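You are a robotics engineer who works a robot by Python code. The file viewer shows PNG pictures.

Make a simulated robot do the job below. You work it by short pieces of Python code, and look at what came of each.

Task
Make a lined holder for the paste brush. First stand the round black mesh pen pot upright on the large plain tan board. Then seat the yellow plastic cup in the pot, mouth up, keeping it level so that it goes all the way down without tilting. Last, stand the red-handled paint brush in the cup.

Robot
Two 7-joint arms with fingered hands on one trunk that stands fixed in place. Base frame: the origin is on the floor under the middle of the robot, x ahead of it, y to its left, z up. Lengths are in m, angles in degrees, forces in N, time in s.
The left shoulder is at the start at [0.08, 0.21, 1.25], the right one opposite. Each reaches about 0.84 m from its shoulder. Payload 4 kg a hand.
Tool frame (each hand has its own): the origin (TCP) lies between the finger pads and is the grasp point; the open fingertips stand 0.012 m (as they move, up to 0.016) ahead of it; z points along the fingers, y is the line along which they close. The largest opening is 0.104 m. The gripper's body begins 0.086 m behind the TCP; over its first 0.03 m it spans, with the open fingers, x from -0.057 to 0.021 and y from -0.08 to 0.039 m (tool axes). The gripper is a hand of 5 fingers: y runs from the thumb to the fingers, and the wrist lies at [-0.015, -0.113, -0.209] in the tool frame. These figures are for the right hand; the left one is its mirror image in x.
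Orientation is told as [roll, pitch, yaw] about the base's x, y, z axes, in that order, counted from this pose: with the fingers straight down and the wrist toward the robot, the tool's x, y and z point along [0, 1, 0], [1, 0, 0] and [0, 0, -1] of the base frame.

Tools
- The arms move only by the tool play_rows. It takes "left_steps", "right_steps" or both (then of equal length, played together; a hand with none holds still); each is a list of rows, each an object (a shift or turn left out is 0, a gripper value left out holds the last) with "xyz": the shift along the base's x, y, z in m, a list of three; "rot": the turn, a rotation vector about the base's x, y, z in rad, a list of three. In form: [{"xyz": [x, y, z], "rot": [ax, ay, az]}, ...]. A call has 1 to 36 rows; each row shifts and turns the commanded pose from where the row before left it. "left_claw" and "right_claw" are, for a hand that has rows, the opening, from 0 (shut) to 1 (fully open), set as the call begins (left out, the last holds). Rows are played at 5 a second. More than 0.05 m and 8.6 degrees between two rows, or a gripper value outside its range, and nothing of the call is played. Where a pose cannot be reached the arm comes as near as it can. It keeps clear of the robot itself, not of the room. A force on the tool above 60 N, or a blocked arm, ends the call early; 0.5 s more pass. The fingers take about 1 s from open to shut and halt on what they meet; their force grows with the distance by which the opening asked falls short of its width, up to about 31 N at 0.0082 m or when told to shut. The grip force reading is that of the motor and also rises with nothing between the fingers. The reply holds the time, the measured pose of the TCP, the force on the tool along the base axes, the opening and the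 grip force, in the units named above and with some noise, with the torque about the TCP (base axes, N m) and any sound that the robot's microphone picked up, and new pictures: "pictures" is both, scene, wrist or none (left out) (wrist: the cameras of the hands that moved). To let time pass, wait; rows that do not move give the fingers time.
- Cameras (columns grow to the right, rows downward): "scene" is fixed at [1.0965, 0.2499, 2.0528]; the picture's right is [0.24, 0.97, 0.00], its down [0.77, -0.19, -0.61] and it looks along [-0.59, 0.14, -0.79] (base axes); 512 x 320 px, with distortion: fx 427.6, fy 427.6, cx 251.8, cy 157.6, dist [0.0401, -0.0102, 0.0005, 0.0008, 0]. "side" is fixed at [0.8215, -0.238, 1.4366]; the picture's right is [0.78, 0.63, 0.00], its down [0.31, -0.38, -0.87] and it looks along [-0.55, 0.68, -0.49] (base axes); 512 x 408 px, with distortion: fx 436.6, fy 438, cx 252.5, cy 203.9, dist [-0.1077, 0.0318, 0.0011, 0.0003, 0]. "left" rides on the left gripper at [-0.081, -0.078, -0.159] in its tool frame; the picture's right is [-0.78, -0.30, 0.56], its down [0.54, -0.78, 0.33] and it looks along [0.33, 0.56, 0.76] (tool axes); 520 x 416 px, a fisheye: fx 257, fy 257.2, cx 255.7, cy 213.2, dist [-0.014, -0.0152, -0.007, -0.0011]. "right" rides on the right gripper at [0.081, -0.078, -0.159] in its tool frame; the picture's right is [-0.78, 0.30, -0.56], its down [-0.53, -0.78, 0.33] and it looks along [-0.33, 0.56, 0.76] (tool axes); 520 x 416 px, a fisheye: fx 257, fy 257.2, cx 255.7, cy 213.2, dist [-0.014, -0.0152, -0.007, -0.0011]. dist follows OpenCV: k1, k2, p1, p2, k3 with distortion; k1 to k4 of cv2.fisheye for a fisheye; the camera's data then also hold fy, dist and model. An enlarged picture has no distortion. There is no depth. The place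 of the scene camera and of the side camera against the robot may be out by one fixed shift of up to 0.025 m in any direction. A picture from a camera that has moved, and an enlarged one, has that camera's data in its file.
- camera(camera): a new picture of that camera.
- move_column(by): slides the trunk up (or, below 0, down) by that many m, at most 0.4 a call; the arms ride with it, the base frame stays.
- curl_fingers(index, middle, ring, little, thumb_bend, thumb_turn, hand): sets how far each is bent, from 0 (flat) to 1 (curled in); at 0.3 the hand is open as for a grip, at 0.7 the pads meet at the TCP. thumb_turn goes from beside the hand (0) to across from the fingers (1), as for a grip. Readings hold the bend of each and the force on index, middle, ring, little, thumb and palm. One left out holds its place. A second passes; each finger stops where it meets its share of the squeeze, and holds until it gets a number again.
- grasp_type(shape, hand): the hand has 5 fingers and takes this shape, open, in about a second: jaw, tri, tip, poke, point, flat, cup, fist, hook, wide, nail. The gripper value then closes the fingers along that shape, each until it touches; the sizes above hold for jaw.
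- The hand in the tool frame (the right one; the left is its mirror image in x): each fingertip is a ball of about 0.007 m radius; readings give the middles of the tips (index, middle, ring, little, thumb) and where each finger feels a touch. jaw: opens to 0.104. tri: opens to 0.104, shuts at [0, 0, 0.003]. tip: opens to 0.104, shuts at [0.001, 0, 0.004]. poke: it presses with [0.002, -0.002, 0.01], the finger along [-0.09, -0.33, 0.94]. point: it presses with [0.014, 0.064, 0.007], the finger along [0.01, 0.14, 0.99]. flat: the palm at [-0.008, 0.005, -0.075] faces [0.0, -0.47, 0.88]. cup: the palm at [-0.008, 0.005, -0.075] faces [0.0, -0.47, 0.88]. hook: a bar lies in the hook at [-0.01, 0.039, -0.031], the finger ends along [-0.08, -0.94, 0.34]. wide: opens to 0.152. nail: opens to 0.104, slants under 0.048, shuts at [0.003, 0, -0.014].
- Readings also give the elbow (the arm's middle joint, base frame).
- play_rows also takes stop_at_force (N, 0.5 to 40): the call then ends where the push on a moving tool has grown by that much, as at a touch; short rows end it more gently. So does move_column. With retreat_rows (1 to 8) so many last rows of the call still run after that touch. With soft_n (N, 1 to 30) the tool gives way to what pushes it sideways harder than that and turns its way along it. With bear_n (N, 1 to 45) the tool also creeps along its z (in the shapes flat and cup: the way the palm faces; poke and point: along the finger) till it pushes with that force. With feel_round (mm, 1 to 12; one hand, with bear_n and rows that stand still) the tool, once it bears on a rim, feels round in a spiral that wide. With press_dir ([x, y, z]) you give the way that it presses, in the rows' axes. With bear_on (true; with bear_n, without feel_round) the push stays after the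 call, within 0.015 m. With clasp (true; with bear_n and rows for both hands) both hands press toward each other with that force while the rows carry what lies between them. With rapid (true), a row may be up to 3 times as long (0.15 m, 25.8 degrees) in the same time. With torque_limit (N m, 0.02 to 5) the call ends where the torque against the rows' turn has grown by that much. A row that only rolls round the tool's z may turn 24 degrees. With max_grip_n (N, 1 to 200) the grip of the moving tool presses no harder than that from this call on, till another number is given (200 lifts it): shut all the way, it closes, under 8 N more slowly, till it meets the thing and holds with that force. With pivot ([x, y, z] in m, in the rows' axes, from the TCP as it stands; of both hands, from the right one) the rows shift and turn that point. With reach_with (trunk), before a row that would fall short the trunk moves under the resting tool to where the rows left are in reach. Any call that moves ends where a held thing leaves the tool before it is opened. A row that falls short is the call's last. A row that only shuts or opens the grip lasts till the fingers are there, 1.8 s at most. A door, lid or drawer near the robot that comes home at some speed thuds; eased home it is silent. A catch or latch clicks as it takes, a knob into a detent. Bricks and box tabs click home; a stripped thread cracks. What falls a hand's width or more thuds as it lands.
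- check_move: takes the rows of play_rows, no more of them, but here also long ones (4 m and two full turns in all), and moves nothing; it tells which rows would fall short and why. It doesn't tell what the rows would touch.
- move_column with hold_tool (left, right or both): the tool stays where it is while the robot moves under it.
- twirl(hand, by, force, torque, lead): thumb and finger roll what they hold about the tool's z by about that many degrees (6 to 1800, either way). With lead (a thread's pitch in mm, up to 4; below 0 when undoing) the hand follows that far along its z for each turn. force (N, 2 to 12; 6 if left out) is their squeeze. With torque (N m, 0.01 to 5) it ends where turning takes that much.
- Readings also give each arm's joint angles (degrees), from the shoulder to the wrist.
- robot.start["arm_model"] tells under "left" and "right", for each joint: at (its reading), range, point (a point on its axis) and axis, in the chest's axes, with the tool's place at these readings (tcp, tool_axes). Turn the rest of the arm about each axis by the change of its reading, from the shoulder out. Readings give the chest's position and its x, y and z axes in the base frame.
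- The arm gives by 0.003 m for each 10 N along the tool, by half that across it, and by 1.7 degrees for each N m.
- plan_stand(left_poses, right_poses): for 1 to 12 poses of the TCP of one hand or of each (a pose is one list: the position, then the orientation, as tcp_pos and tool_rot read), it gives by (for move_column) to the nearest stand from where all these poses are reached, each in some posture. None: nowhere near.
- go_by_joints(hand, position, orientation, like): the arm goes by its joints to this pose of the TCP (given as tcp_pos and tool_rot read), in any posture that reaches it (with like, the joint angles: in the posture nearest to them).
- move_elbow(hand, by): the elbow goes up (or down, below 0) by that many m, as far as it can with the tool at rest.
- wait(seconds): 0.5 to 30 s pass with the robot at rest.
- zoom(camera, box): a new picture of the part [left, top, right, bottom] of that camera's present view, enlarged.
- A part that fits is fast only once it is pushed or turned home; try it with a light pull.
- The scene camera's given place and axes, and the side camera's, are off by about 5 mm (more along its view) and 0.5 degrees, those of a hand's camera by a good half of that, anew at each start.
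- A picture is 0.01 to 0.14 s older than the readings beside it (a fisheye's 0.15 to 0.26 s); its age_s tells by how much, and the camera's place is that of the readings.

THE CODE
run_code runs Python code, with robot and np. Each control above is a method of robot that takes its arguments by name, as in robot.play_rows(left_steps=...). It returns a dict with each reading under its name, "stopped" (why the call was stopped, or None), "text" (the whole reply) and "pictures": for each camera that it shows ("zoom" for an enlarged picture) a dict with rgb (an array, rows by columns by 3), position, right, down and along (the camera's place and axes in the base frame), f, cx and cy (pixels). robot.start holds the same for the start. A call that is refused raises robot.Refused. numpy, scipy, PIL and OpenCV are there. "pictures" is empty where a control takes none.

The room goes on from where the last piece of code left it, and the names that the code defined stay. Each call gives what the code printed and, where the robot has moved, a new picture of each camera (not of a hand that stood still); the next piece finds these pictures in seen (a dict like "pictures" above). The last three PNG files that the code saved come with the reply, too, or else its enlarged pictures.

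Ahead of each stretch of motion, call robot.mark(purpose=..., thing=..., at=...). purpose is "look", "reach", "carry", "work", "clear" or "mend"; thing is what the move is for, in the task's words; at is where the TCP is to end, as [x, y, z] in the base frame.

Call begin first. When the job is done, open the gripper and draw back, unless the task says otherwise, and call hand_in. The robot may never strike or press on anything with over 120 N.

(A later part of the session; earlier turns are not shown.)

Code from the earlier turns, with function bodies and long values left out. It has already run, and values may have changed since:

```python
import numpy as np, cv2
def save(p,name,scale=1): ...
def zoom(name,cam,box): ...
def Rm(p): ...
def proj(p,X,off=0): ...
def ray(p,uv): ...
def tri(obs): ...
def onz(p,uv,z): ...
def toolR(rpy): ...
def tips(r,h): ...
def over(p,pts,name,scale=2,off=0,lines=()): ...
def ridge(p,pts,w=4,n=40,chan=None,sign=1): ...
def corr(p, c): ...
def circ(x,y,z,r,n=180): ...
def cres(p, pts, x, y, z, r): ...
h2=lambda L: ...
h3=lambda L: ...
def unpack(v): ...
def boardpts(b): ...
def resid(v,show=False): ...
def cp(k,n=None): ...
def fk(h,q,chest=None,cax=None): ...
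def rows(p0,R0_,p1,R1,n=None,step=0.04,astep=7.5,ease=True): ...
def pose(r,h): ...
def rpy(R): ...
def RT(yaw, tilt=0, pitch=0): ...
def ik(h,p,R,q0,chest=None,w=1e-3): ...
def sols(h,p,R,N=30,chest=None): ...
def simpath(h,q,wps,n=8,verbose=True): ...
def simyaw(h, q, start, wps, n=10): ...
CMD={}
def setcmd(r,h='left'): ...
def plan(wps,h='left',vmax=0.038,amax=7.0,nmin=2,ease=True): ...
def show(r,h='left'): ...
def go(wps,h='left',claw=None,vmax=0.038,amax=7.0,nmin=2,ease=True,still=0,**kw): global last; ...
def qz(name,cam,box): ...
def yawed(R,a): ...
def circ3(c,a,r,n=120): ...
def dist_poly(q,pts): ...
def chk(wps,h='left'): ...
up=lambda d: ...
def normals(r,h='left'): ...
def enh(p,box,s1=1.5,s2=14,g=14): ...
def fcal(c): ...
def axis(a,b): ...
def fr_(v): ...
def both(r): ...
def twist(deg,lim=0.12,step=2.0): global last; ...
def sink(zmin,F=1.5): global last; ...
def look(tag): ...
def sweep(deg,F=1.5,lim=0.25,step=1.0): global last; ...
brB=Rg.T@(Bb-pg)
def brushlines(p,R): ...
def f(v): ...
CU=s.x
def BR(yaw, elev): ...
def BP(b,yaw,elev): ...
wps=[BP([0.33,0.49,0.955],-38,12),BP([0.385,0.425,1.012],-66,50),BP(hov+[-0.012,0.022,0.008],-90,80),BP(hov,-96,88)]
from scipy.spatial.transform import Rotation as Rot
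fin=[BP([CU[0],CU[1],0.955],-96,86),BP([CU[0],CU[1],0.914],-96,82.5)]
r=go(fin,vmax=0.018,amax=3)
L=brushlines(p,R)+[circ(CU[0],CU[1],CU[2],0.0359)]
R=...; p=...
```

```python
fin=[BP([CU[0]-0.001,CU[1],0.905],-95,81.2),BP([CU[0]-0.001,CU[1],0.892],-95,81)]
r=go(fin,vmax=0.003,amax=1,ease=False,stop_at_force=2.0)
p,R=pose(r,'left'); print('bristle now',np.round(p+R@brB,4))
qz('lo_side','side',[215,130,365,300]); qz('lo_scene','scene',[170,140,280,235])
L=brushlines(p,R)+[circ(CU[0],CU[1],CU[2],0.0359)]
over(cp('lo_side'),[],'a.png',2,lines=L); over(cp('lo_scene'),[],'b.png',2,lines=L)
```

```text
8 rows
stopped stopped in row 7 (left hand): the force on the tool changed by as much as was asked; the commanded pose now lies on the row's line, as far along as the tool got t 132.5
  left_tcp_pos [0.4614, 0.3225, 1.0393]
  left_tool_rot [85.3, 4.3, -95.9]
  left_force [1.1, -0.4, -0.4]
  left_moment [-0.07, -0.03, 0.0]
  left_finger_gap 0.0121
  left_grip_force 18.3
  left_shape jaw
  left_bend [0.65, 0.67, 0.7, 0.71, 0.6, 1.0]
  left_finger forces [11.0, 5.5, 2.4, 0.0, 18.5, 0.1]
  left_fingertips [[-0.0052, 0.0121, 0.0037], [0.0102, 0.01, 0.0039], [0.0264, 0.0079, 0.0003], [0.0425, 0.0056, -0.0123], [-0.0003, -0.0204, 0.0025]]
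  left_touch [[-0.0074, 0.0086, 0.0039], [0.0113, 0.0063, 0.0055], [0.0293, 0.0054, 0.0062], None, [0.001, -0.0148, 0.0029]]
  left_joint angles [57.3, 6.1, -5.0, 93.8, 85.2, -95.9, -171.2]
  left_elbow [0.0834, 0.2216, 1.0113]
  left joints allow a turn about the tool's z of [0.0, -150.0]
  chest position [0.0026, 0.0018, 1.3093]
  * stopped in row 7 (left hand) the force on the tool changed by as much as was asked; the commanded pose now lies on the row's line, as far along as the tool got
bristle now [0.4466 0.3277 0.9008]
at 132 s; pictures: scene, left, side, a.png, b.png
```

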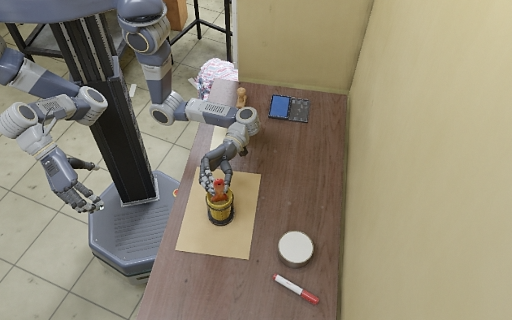

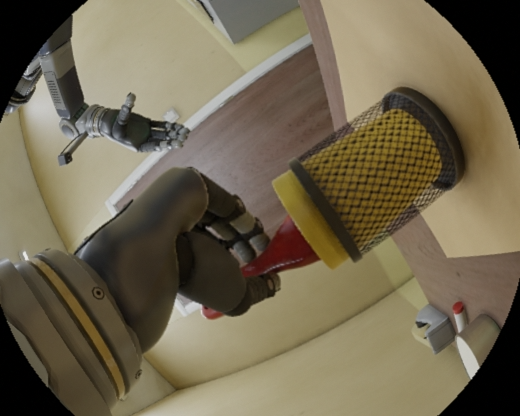

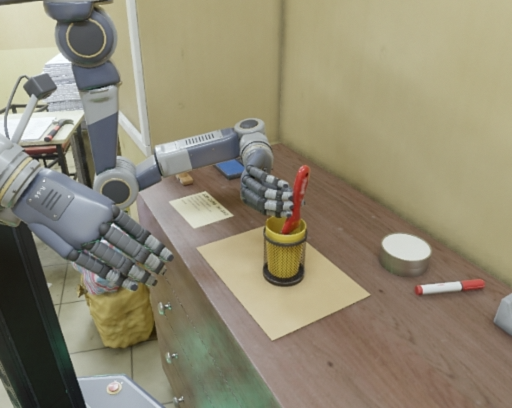

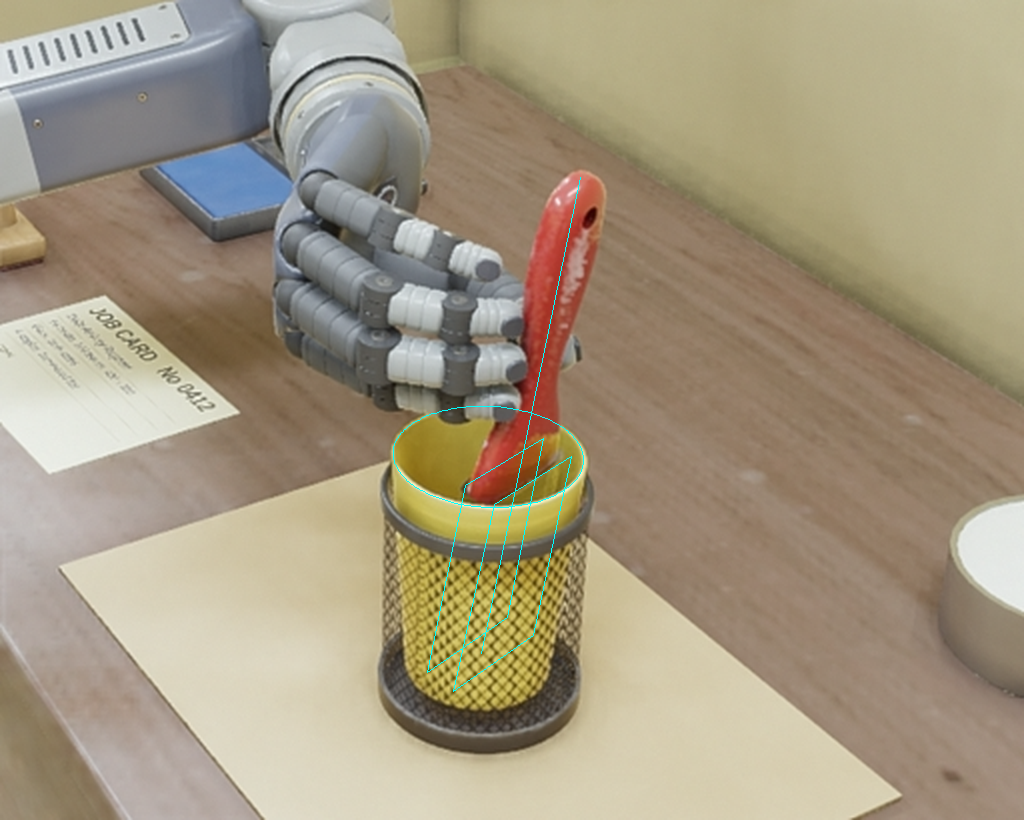

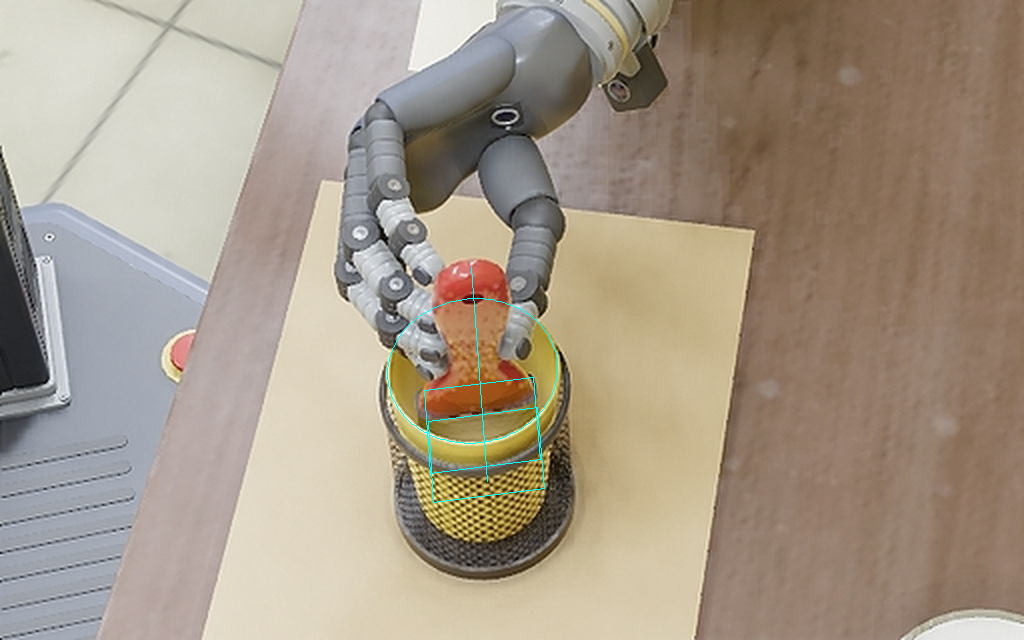

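```python
setcmd(r,'left')
p,R=CMD['left']; z=R[:,2]
w1=(p-z*0.055+up(0.02),R)
w2=(np.array([0.335,0.375,1.135]),Rot.from_rotvec(R[:,1]*0).as_matrix()@RT(-90,70))
print(np.round(rpy(R),1),np.round(rpy(w2[1]),1),np.round(w1[0],3))
chk([w1,w2])
```

```text
[ 85.3   4.3 -95.9] [ 70.   0. -90.] [0.407 0.328 1.064]
every row is in reach
left fingertips at the last pose, as now bent (base frame): [[0.336, 0.362, 1.129], [0.341, 0.363, 1.144], [0.343, 0.366, 1.16], [0.338, 0.368, 1.179], [0.337, 0.394, 1.134]]
at 132 s; pictures: scene, side
```

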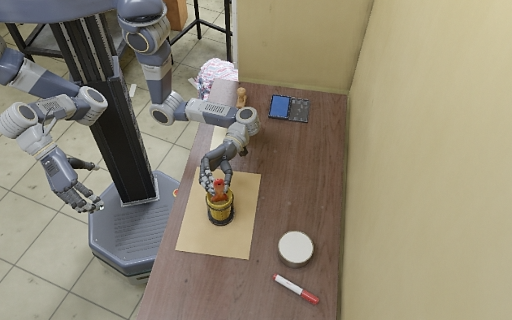

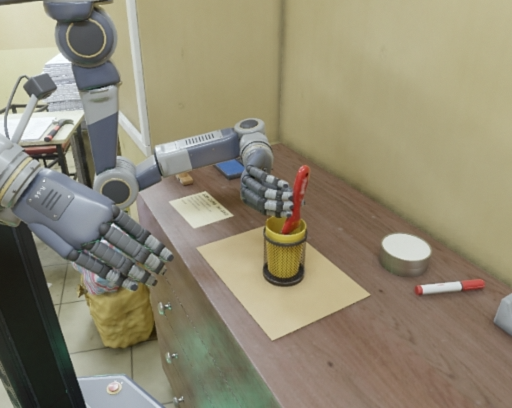

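```python
robot.mark(purpose='clear',thing='red-handled paint brush',at=[0.335,0.375,1.135])
rw=[{'xyz':[0,0,0]}]*4+plan([w1,w2],'left',0.022,4,2,True)
r=robot.play_rows(left_steps=rw,left_claw=0.75); last=r
show(r,'left'); setcmd(r,'left')
qz('fi_side','side',[215,140,365,300]); qz('fi_scene','scene',[170,150,280,245]); qz('fi_left','left',[150,60,480,400])
L=[circ(CU[0],CU[1],CU[2],0.0359),circ(0.4467,0.326,0.9806,0.0404)]
over(cp('fi_side'),[],'a.png',2,lines=L); over(cp('fi_scene'),[],'b.png',2,lines=L); over(cp('fi_left'),[],'c.png',2,lines=L)
```

```text
stopped None t 136.9
  left_tcp_pos [0.3341, 0.3732, 1.1351]
  left_tool_rot [69.7, -0.2, -90.2]
  left_force [0.2, -0.6, 0.3]
  left_moment [0.0, 0.02, -0.01]
  left_finger_gap 0.0757
  left_grip_force 0.1
  left_shape jaw
  left_bend [0.4, 0.4, 0.4, 0.41, 0.42, 0.99]
  left_finger forces [0.0, 0.0, 0.0, 0.0, 0.1, 0.0]
  left_fingertips [[-0.0062, 0.0465, 0.004], [0.0101, 0.0464, 0.0045], [0.0263, 0.045, -0.0008], [0.0418, 0.0473, -0.0139], [-0.0007, -0.0477, 0.0024]]
  left_joint angles [92.5, 16.8, -17.4, 113.5, 96.5, -115.9, -130.8]
  left_elbow [0.0725, 0.2795, 1.0168]
  left joints allow a turn about the tool's z of [70.0, -90.0]
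  chest position [0.0022, 0.0022, 1.309]
at 137 s; pictures: scene, left, side, a.png, b.png, c.png
```

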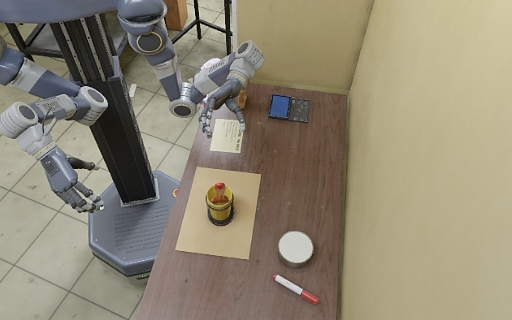

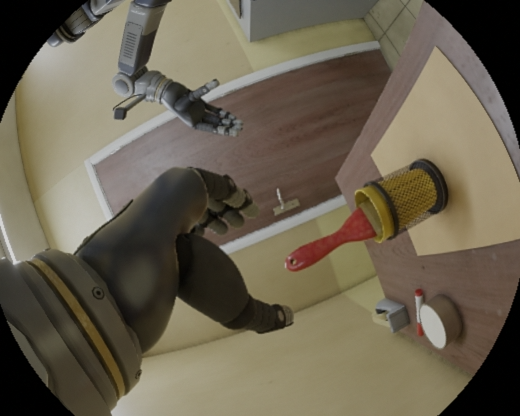

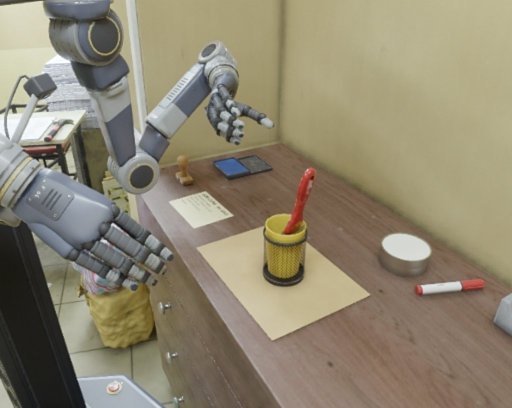

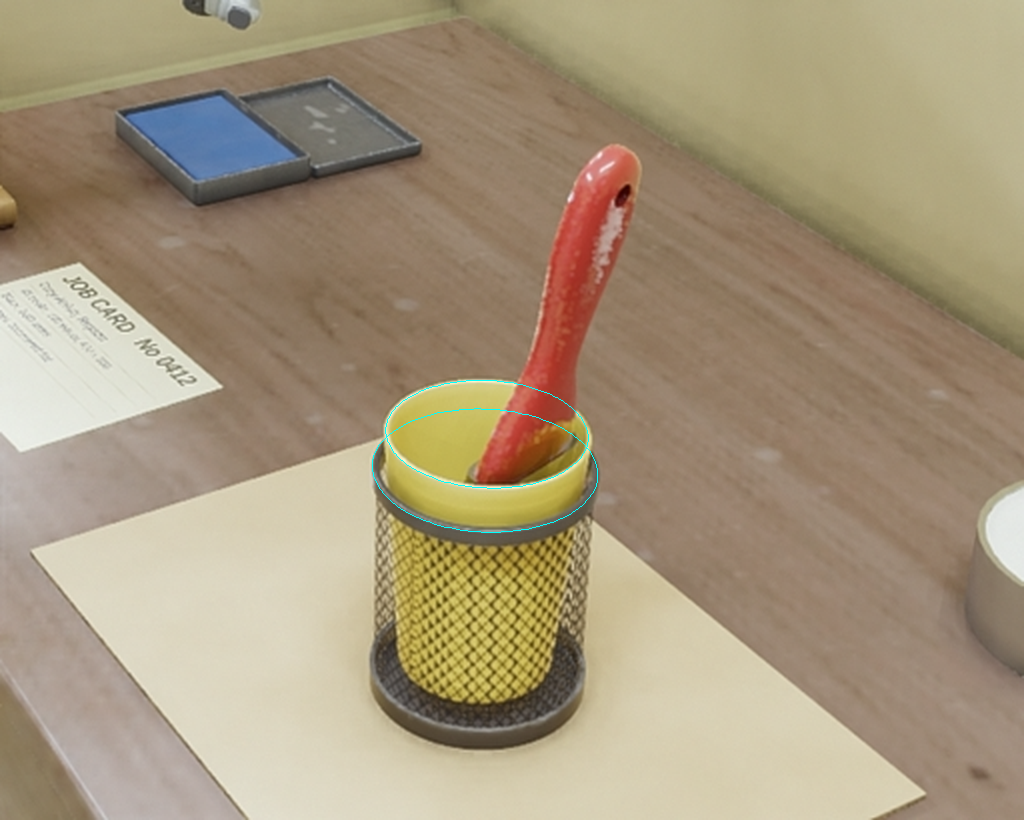

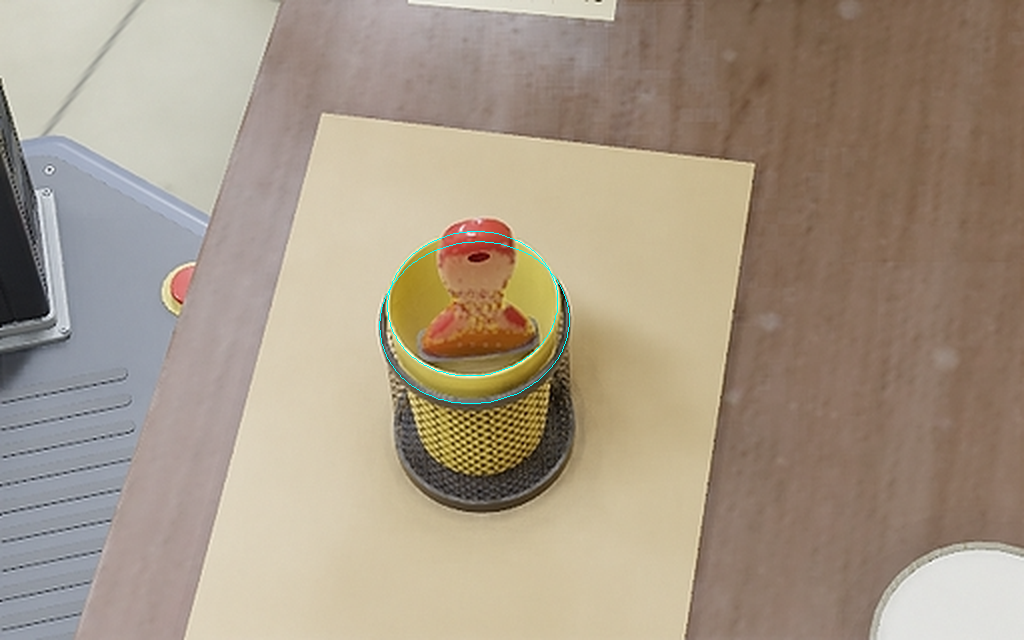

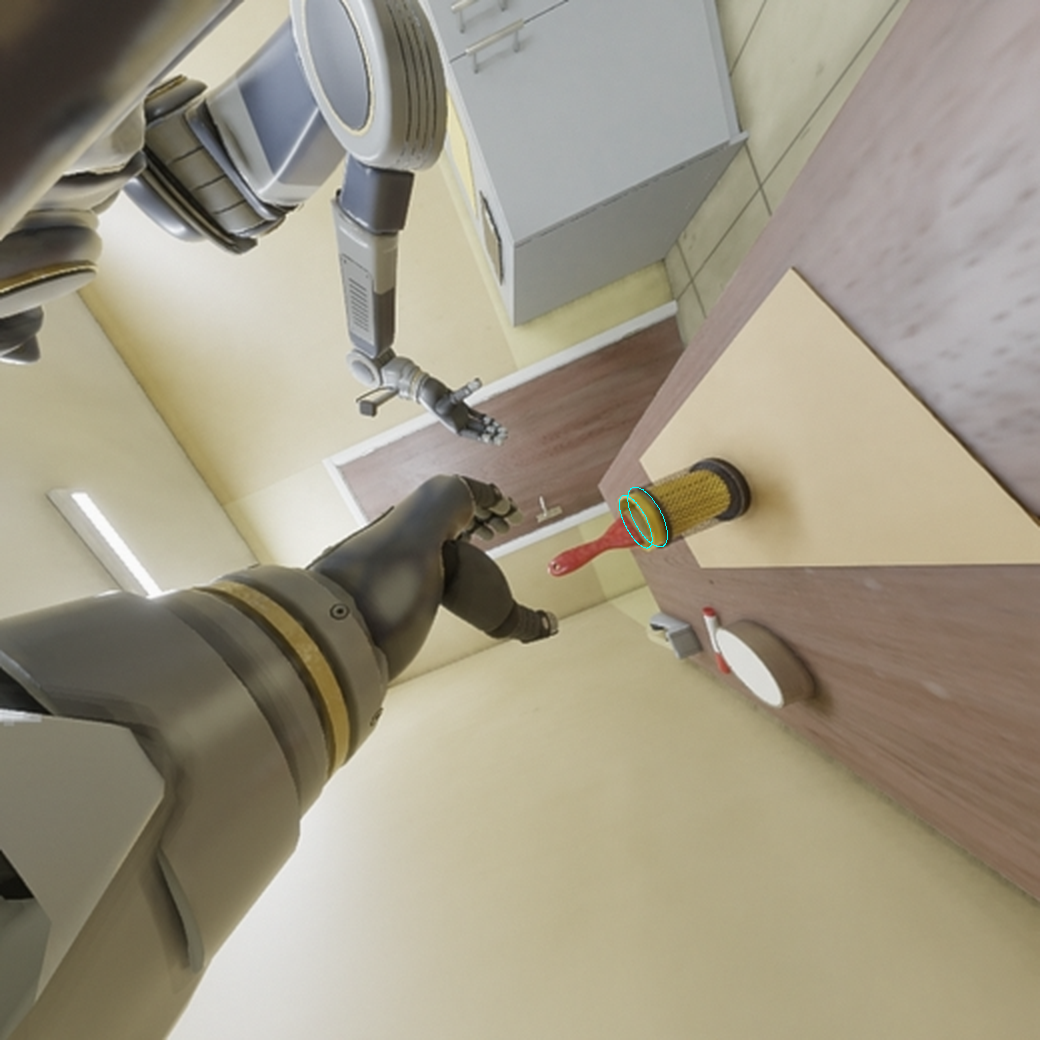

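```python
from PIL import Image
a=robot.start['pictures']; 
s=robot.camera(camera='scene')['pictures']['scene']['rgb']; d=robot.camera(camera='side')['pictures']['side']['rgb']
im=np.vstack([np.hstack([a['scene']['rgb'],s]),np.hstack([a['side']['rgb'],d])])
Image.fromarray(im).resize((1536,1092),Image.LANCZOS).save('a.png')
```

```text
at 137 s; pictures: a.png
```

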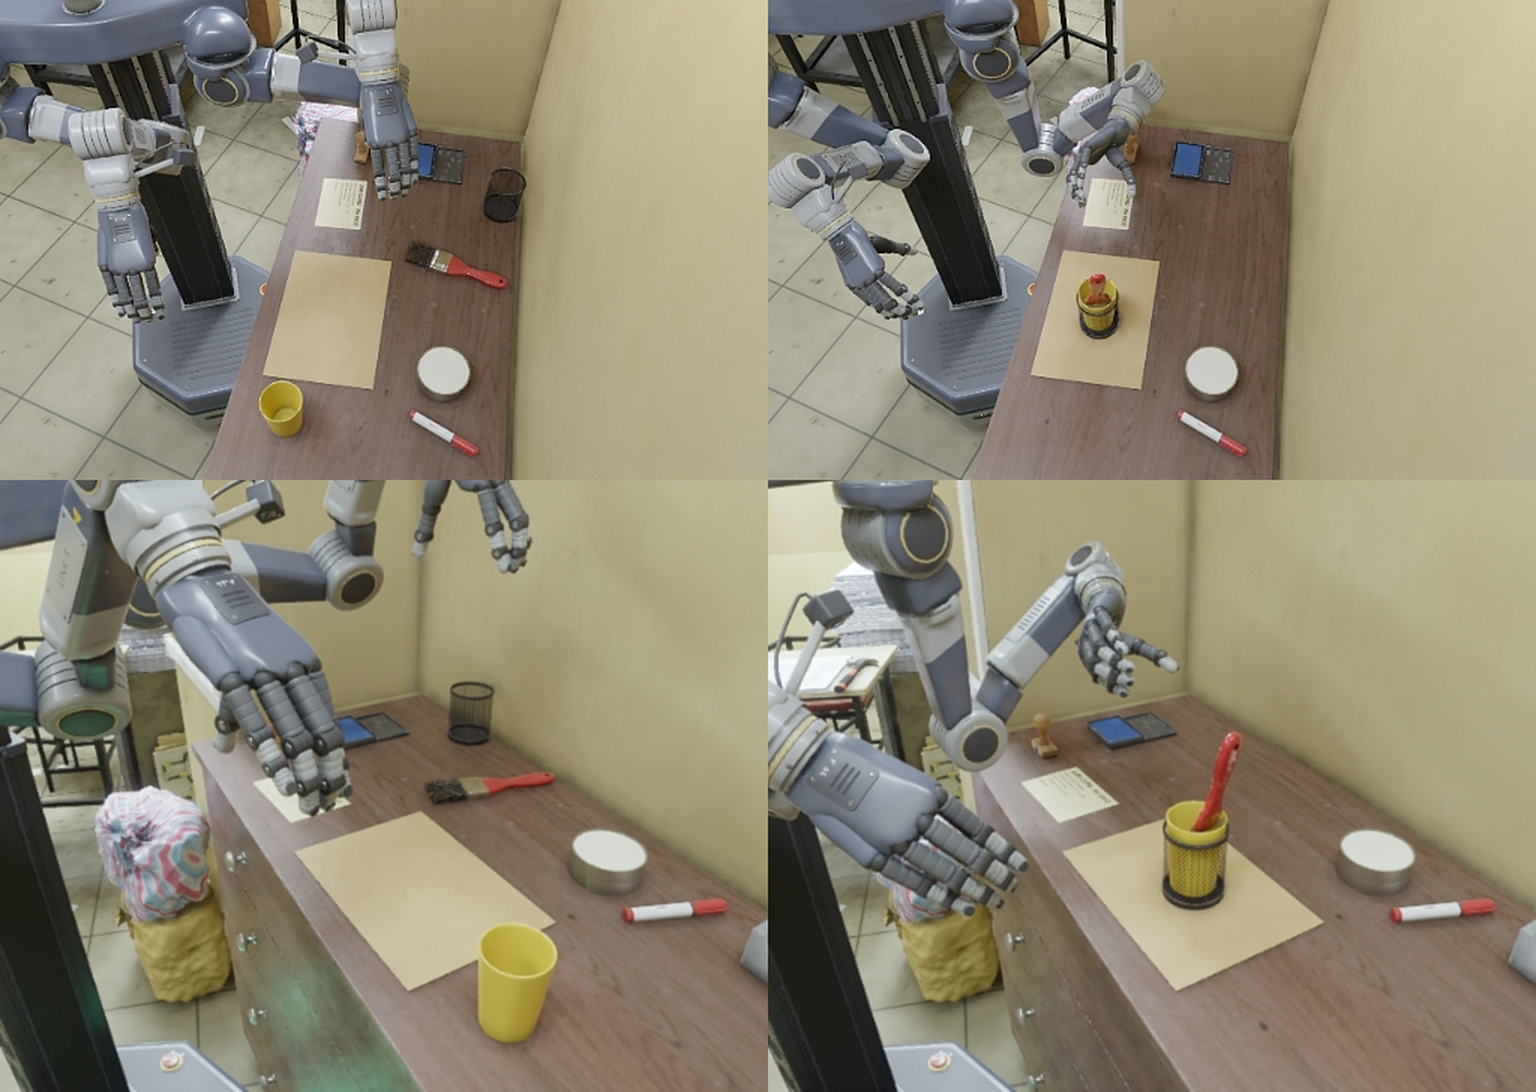

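Request:
hand_in()

```text
Handed in.
```

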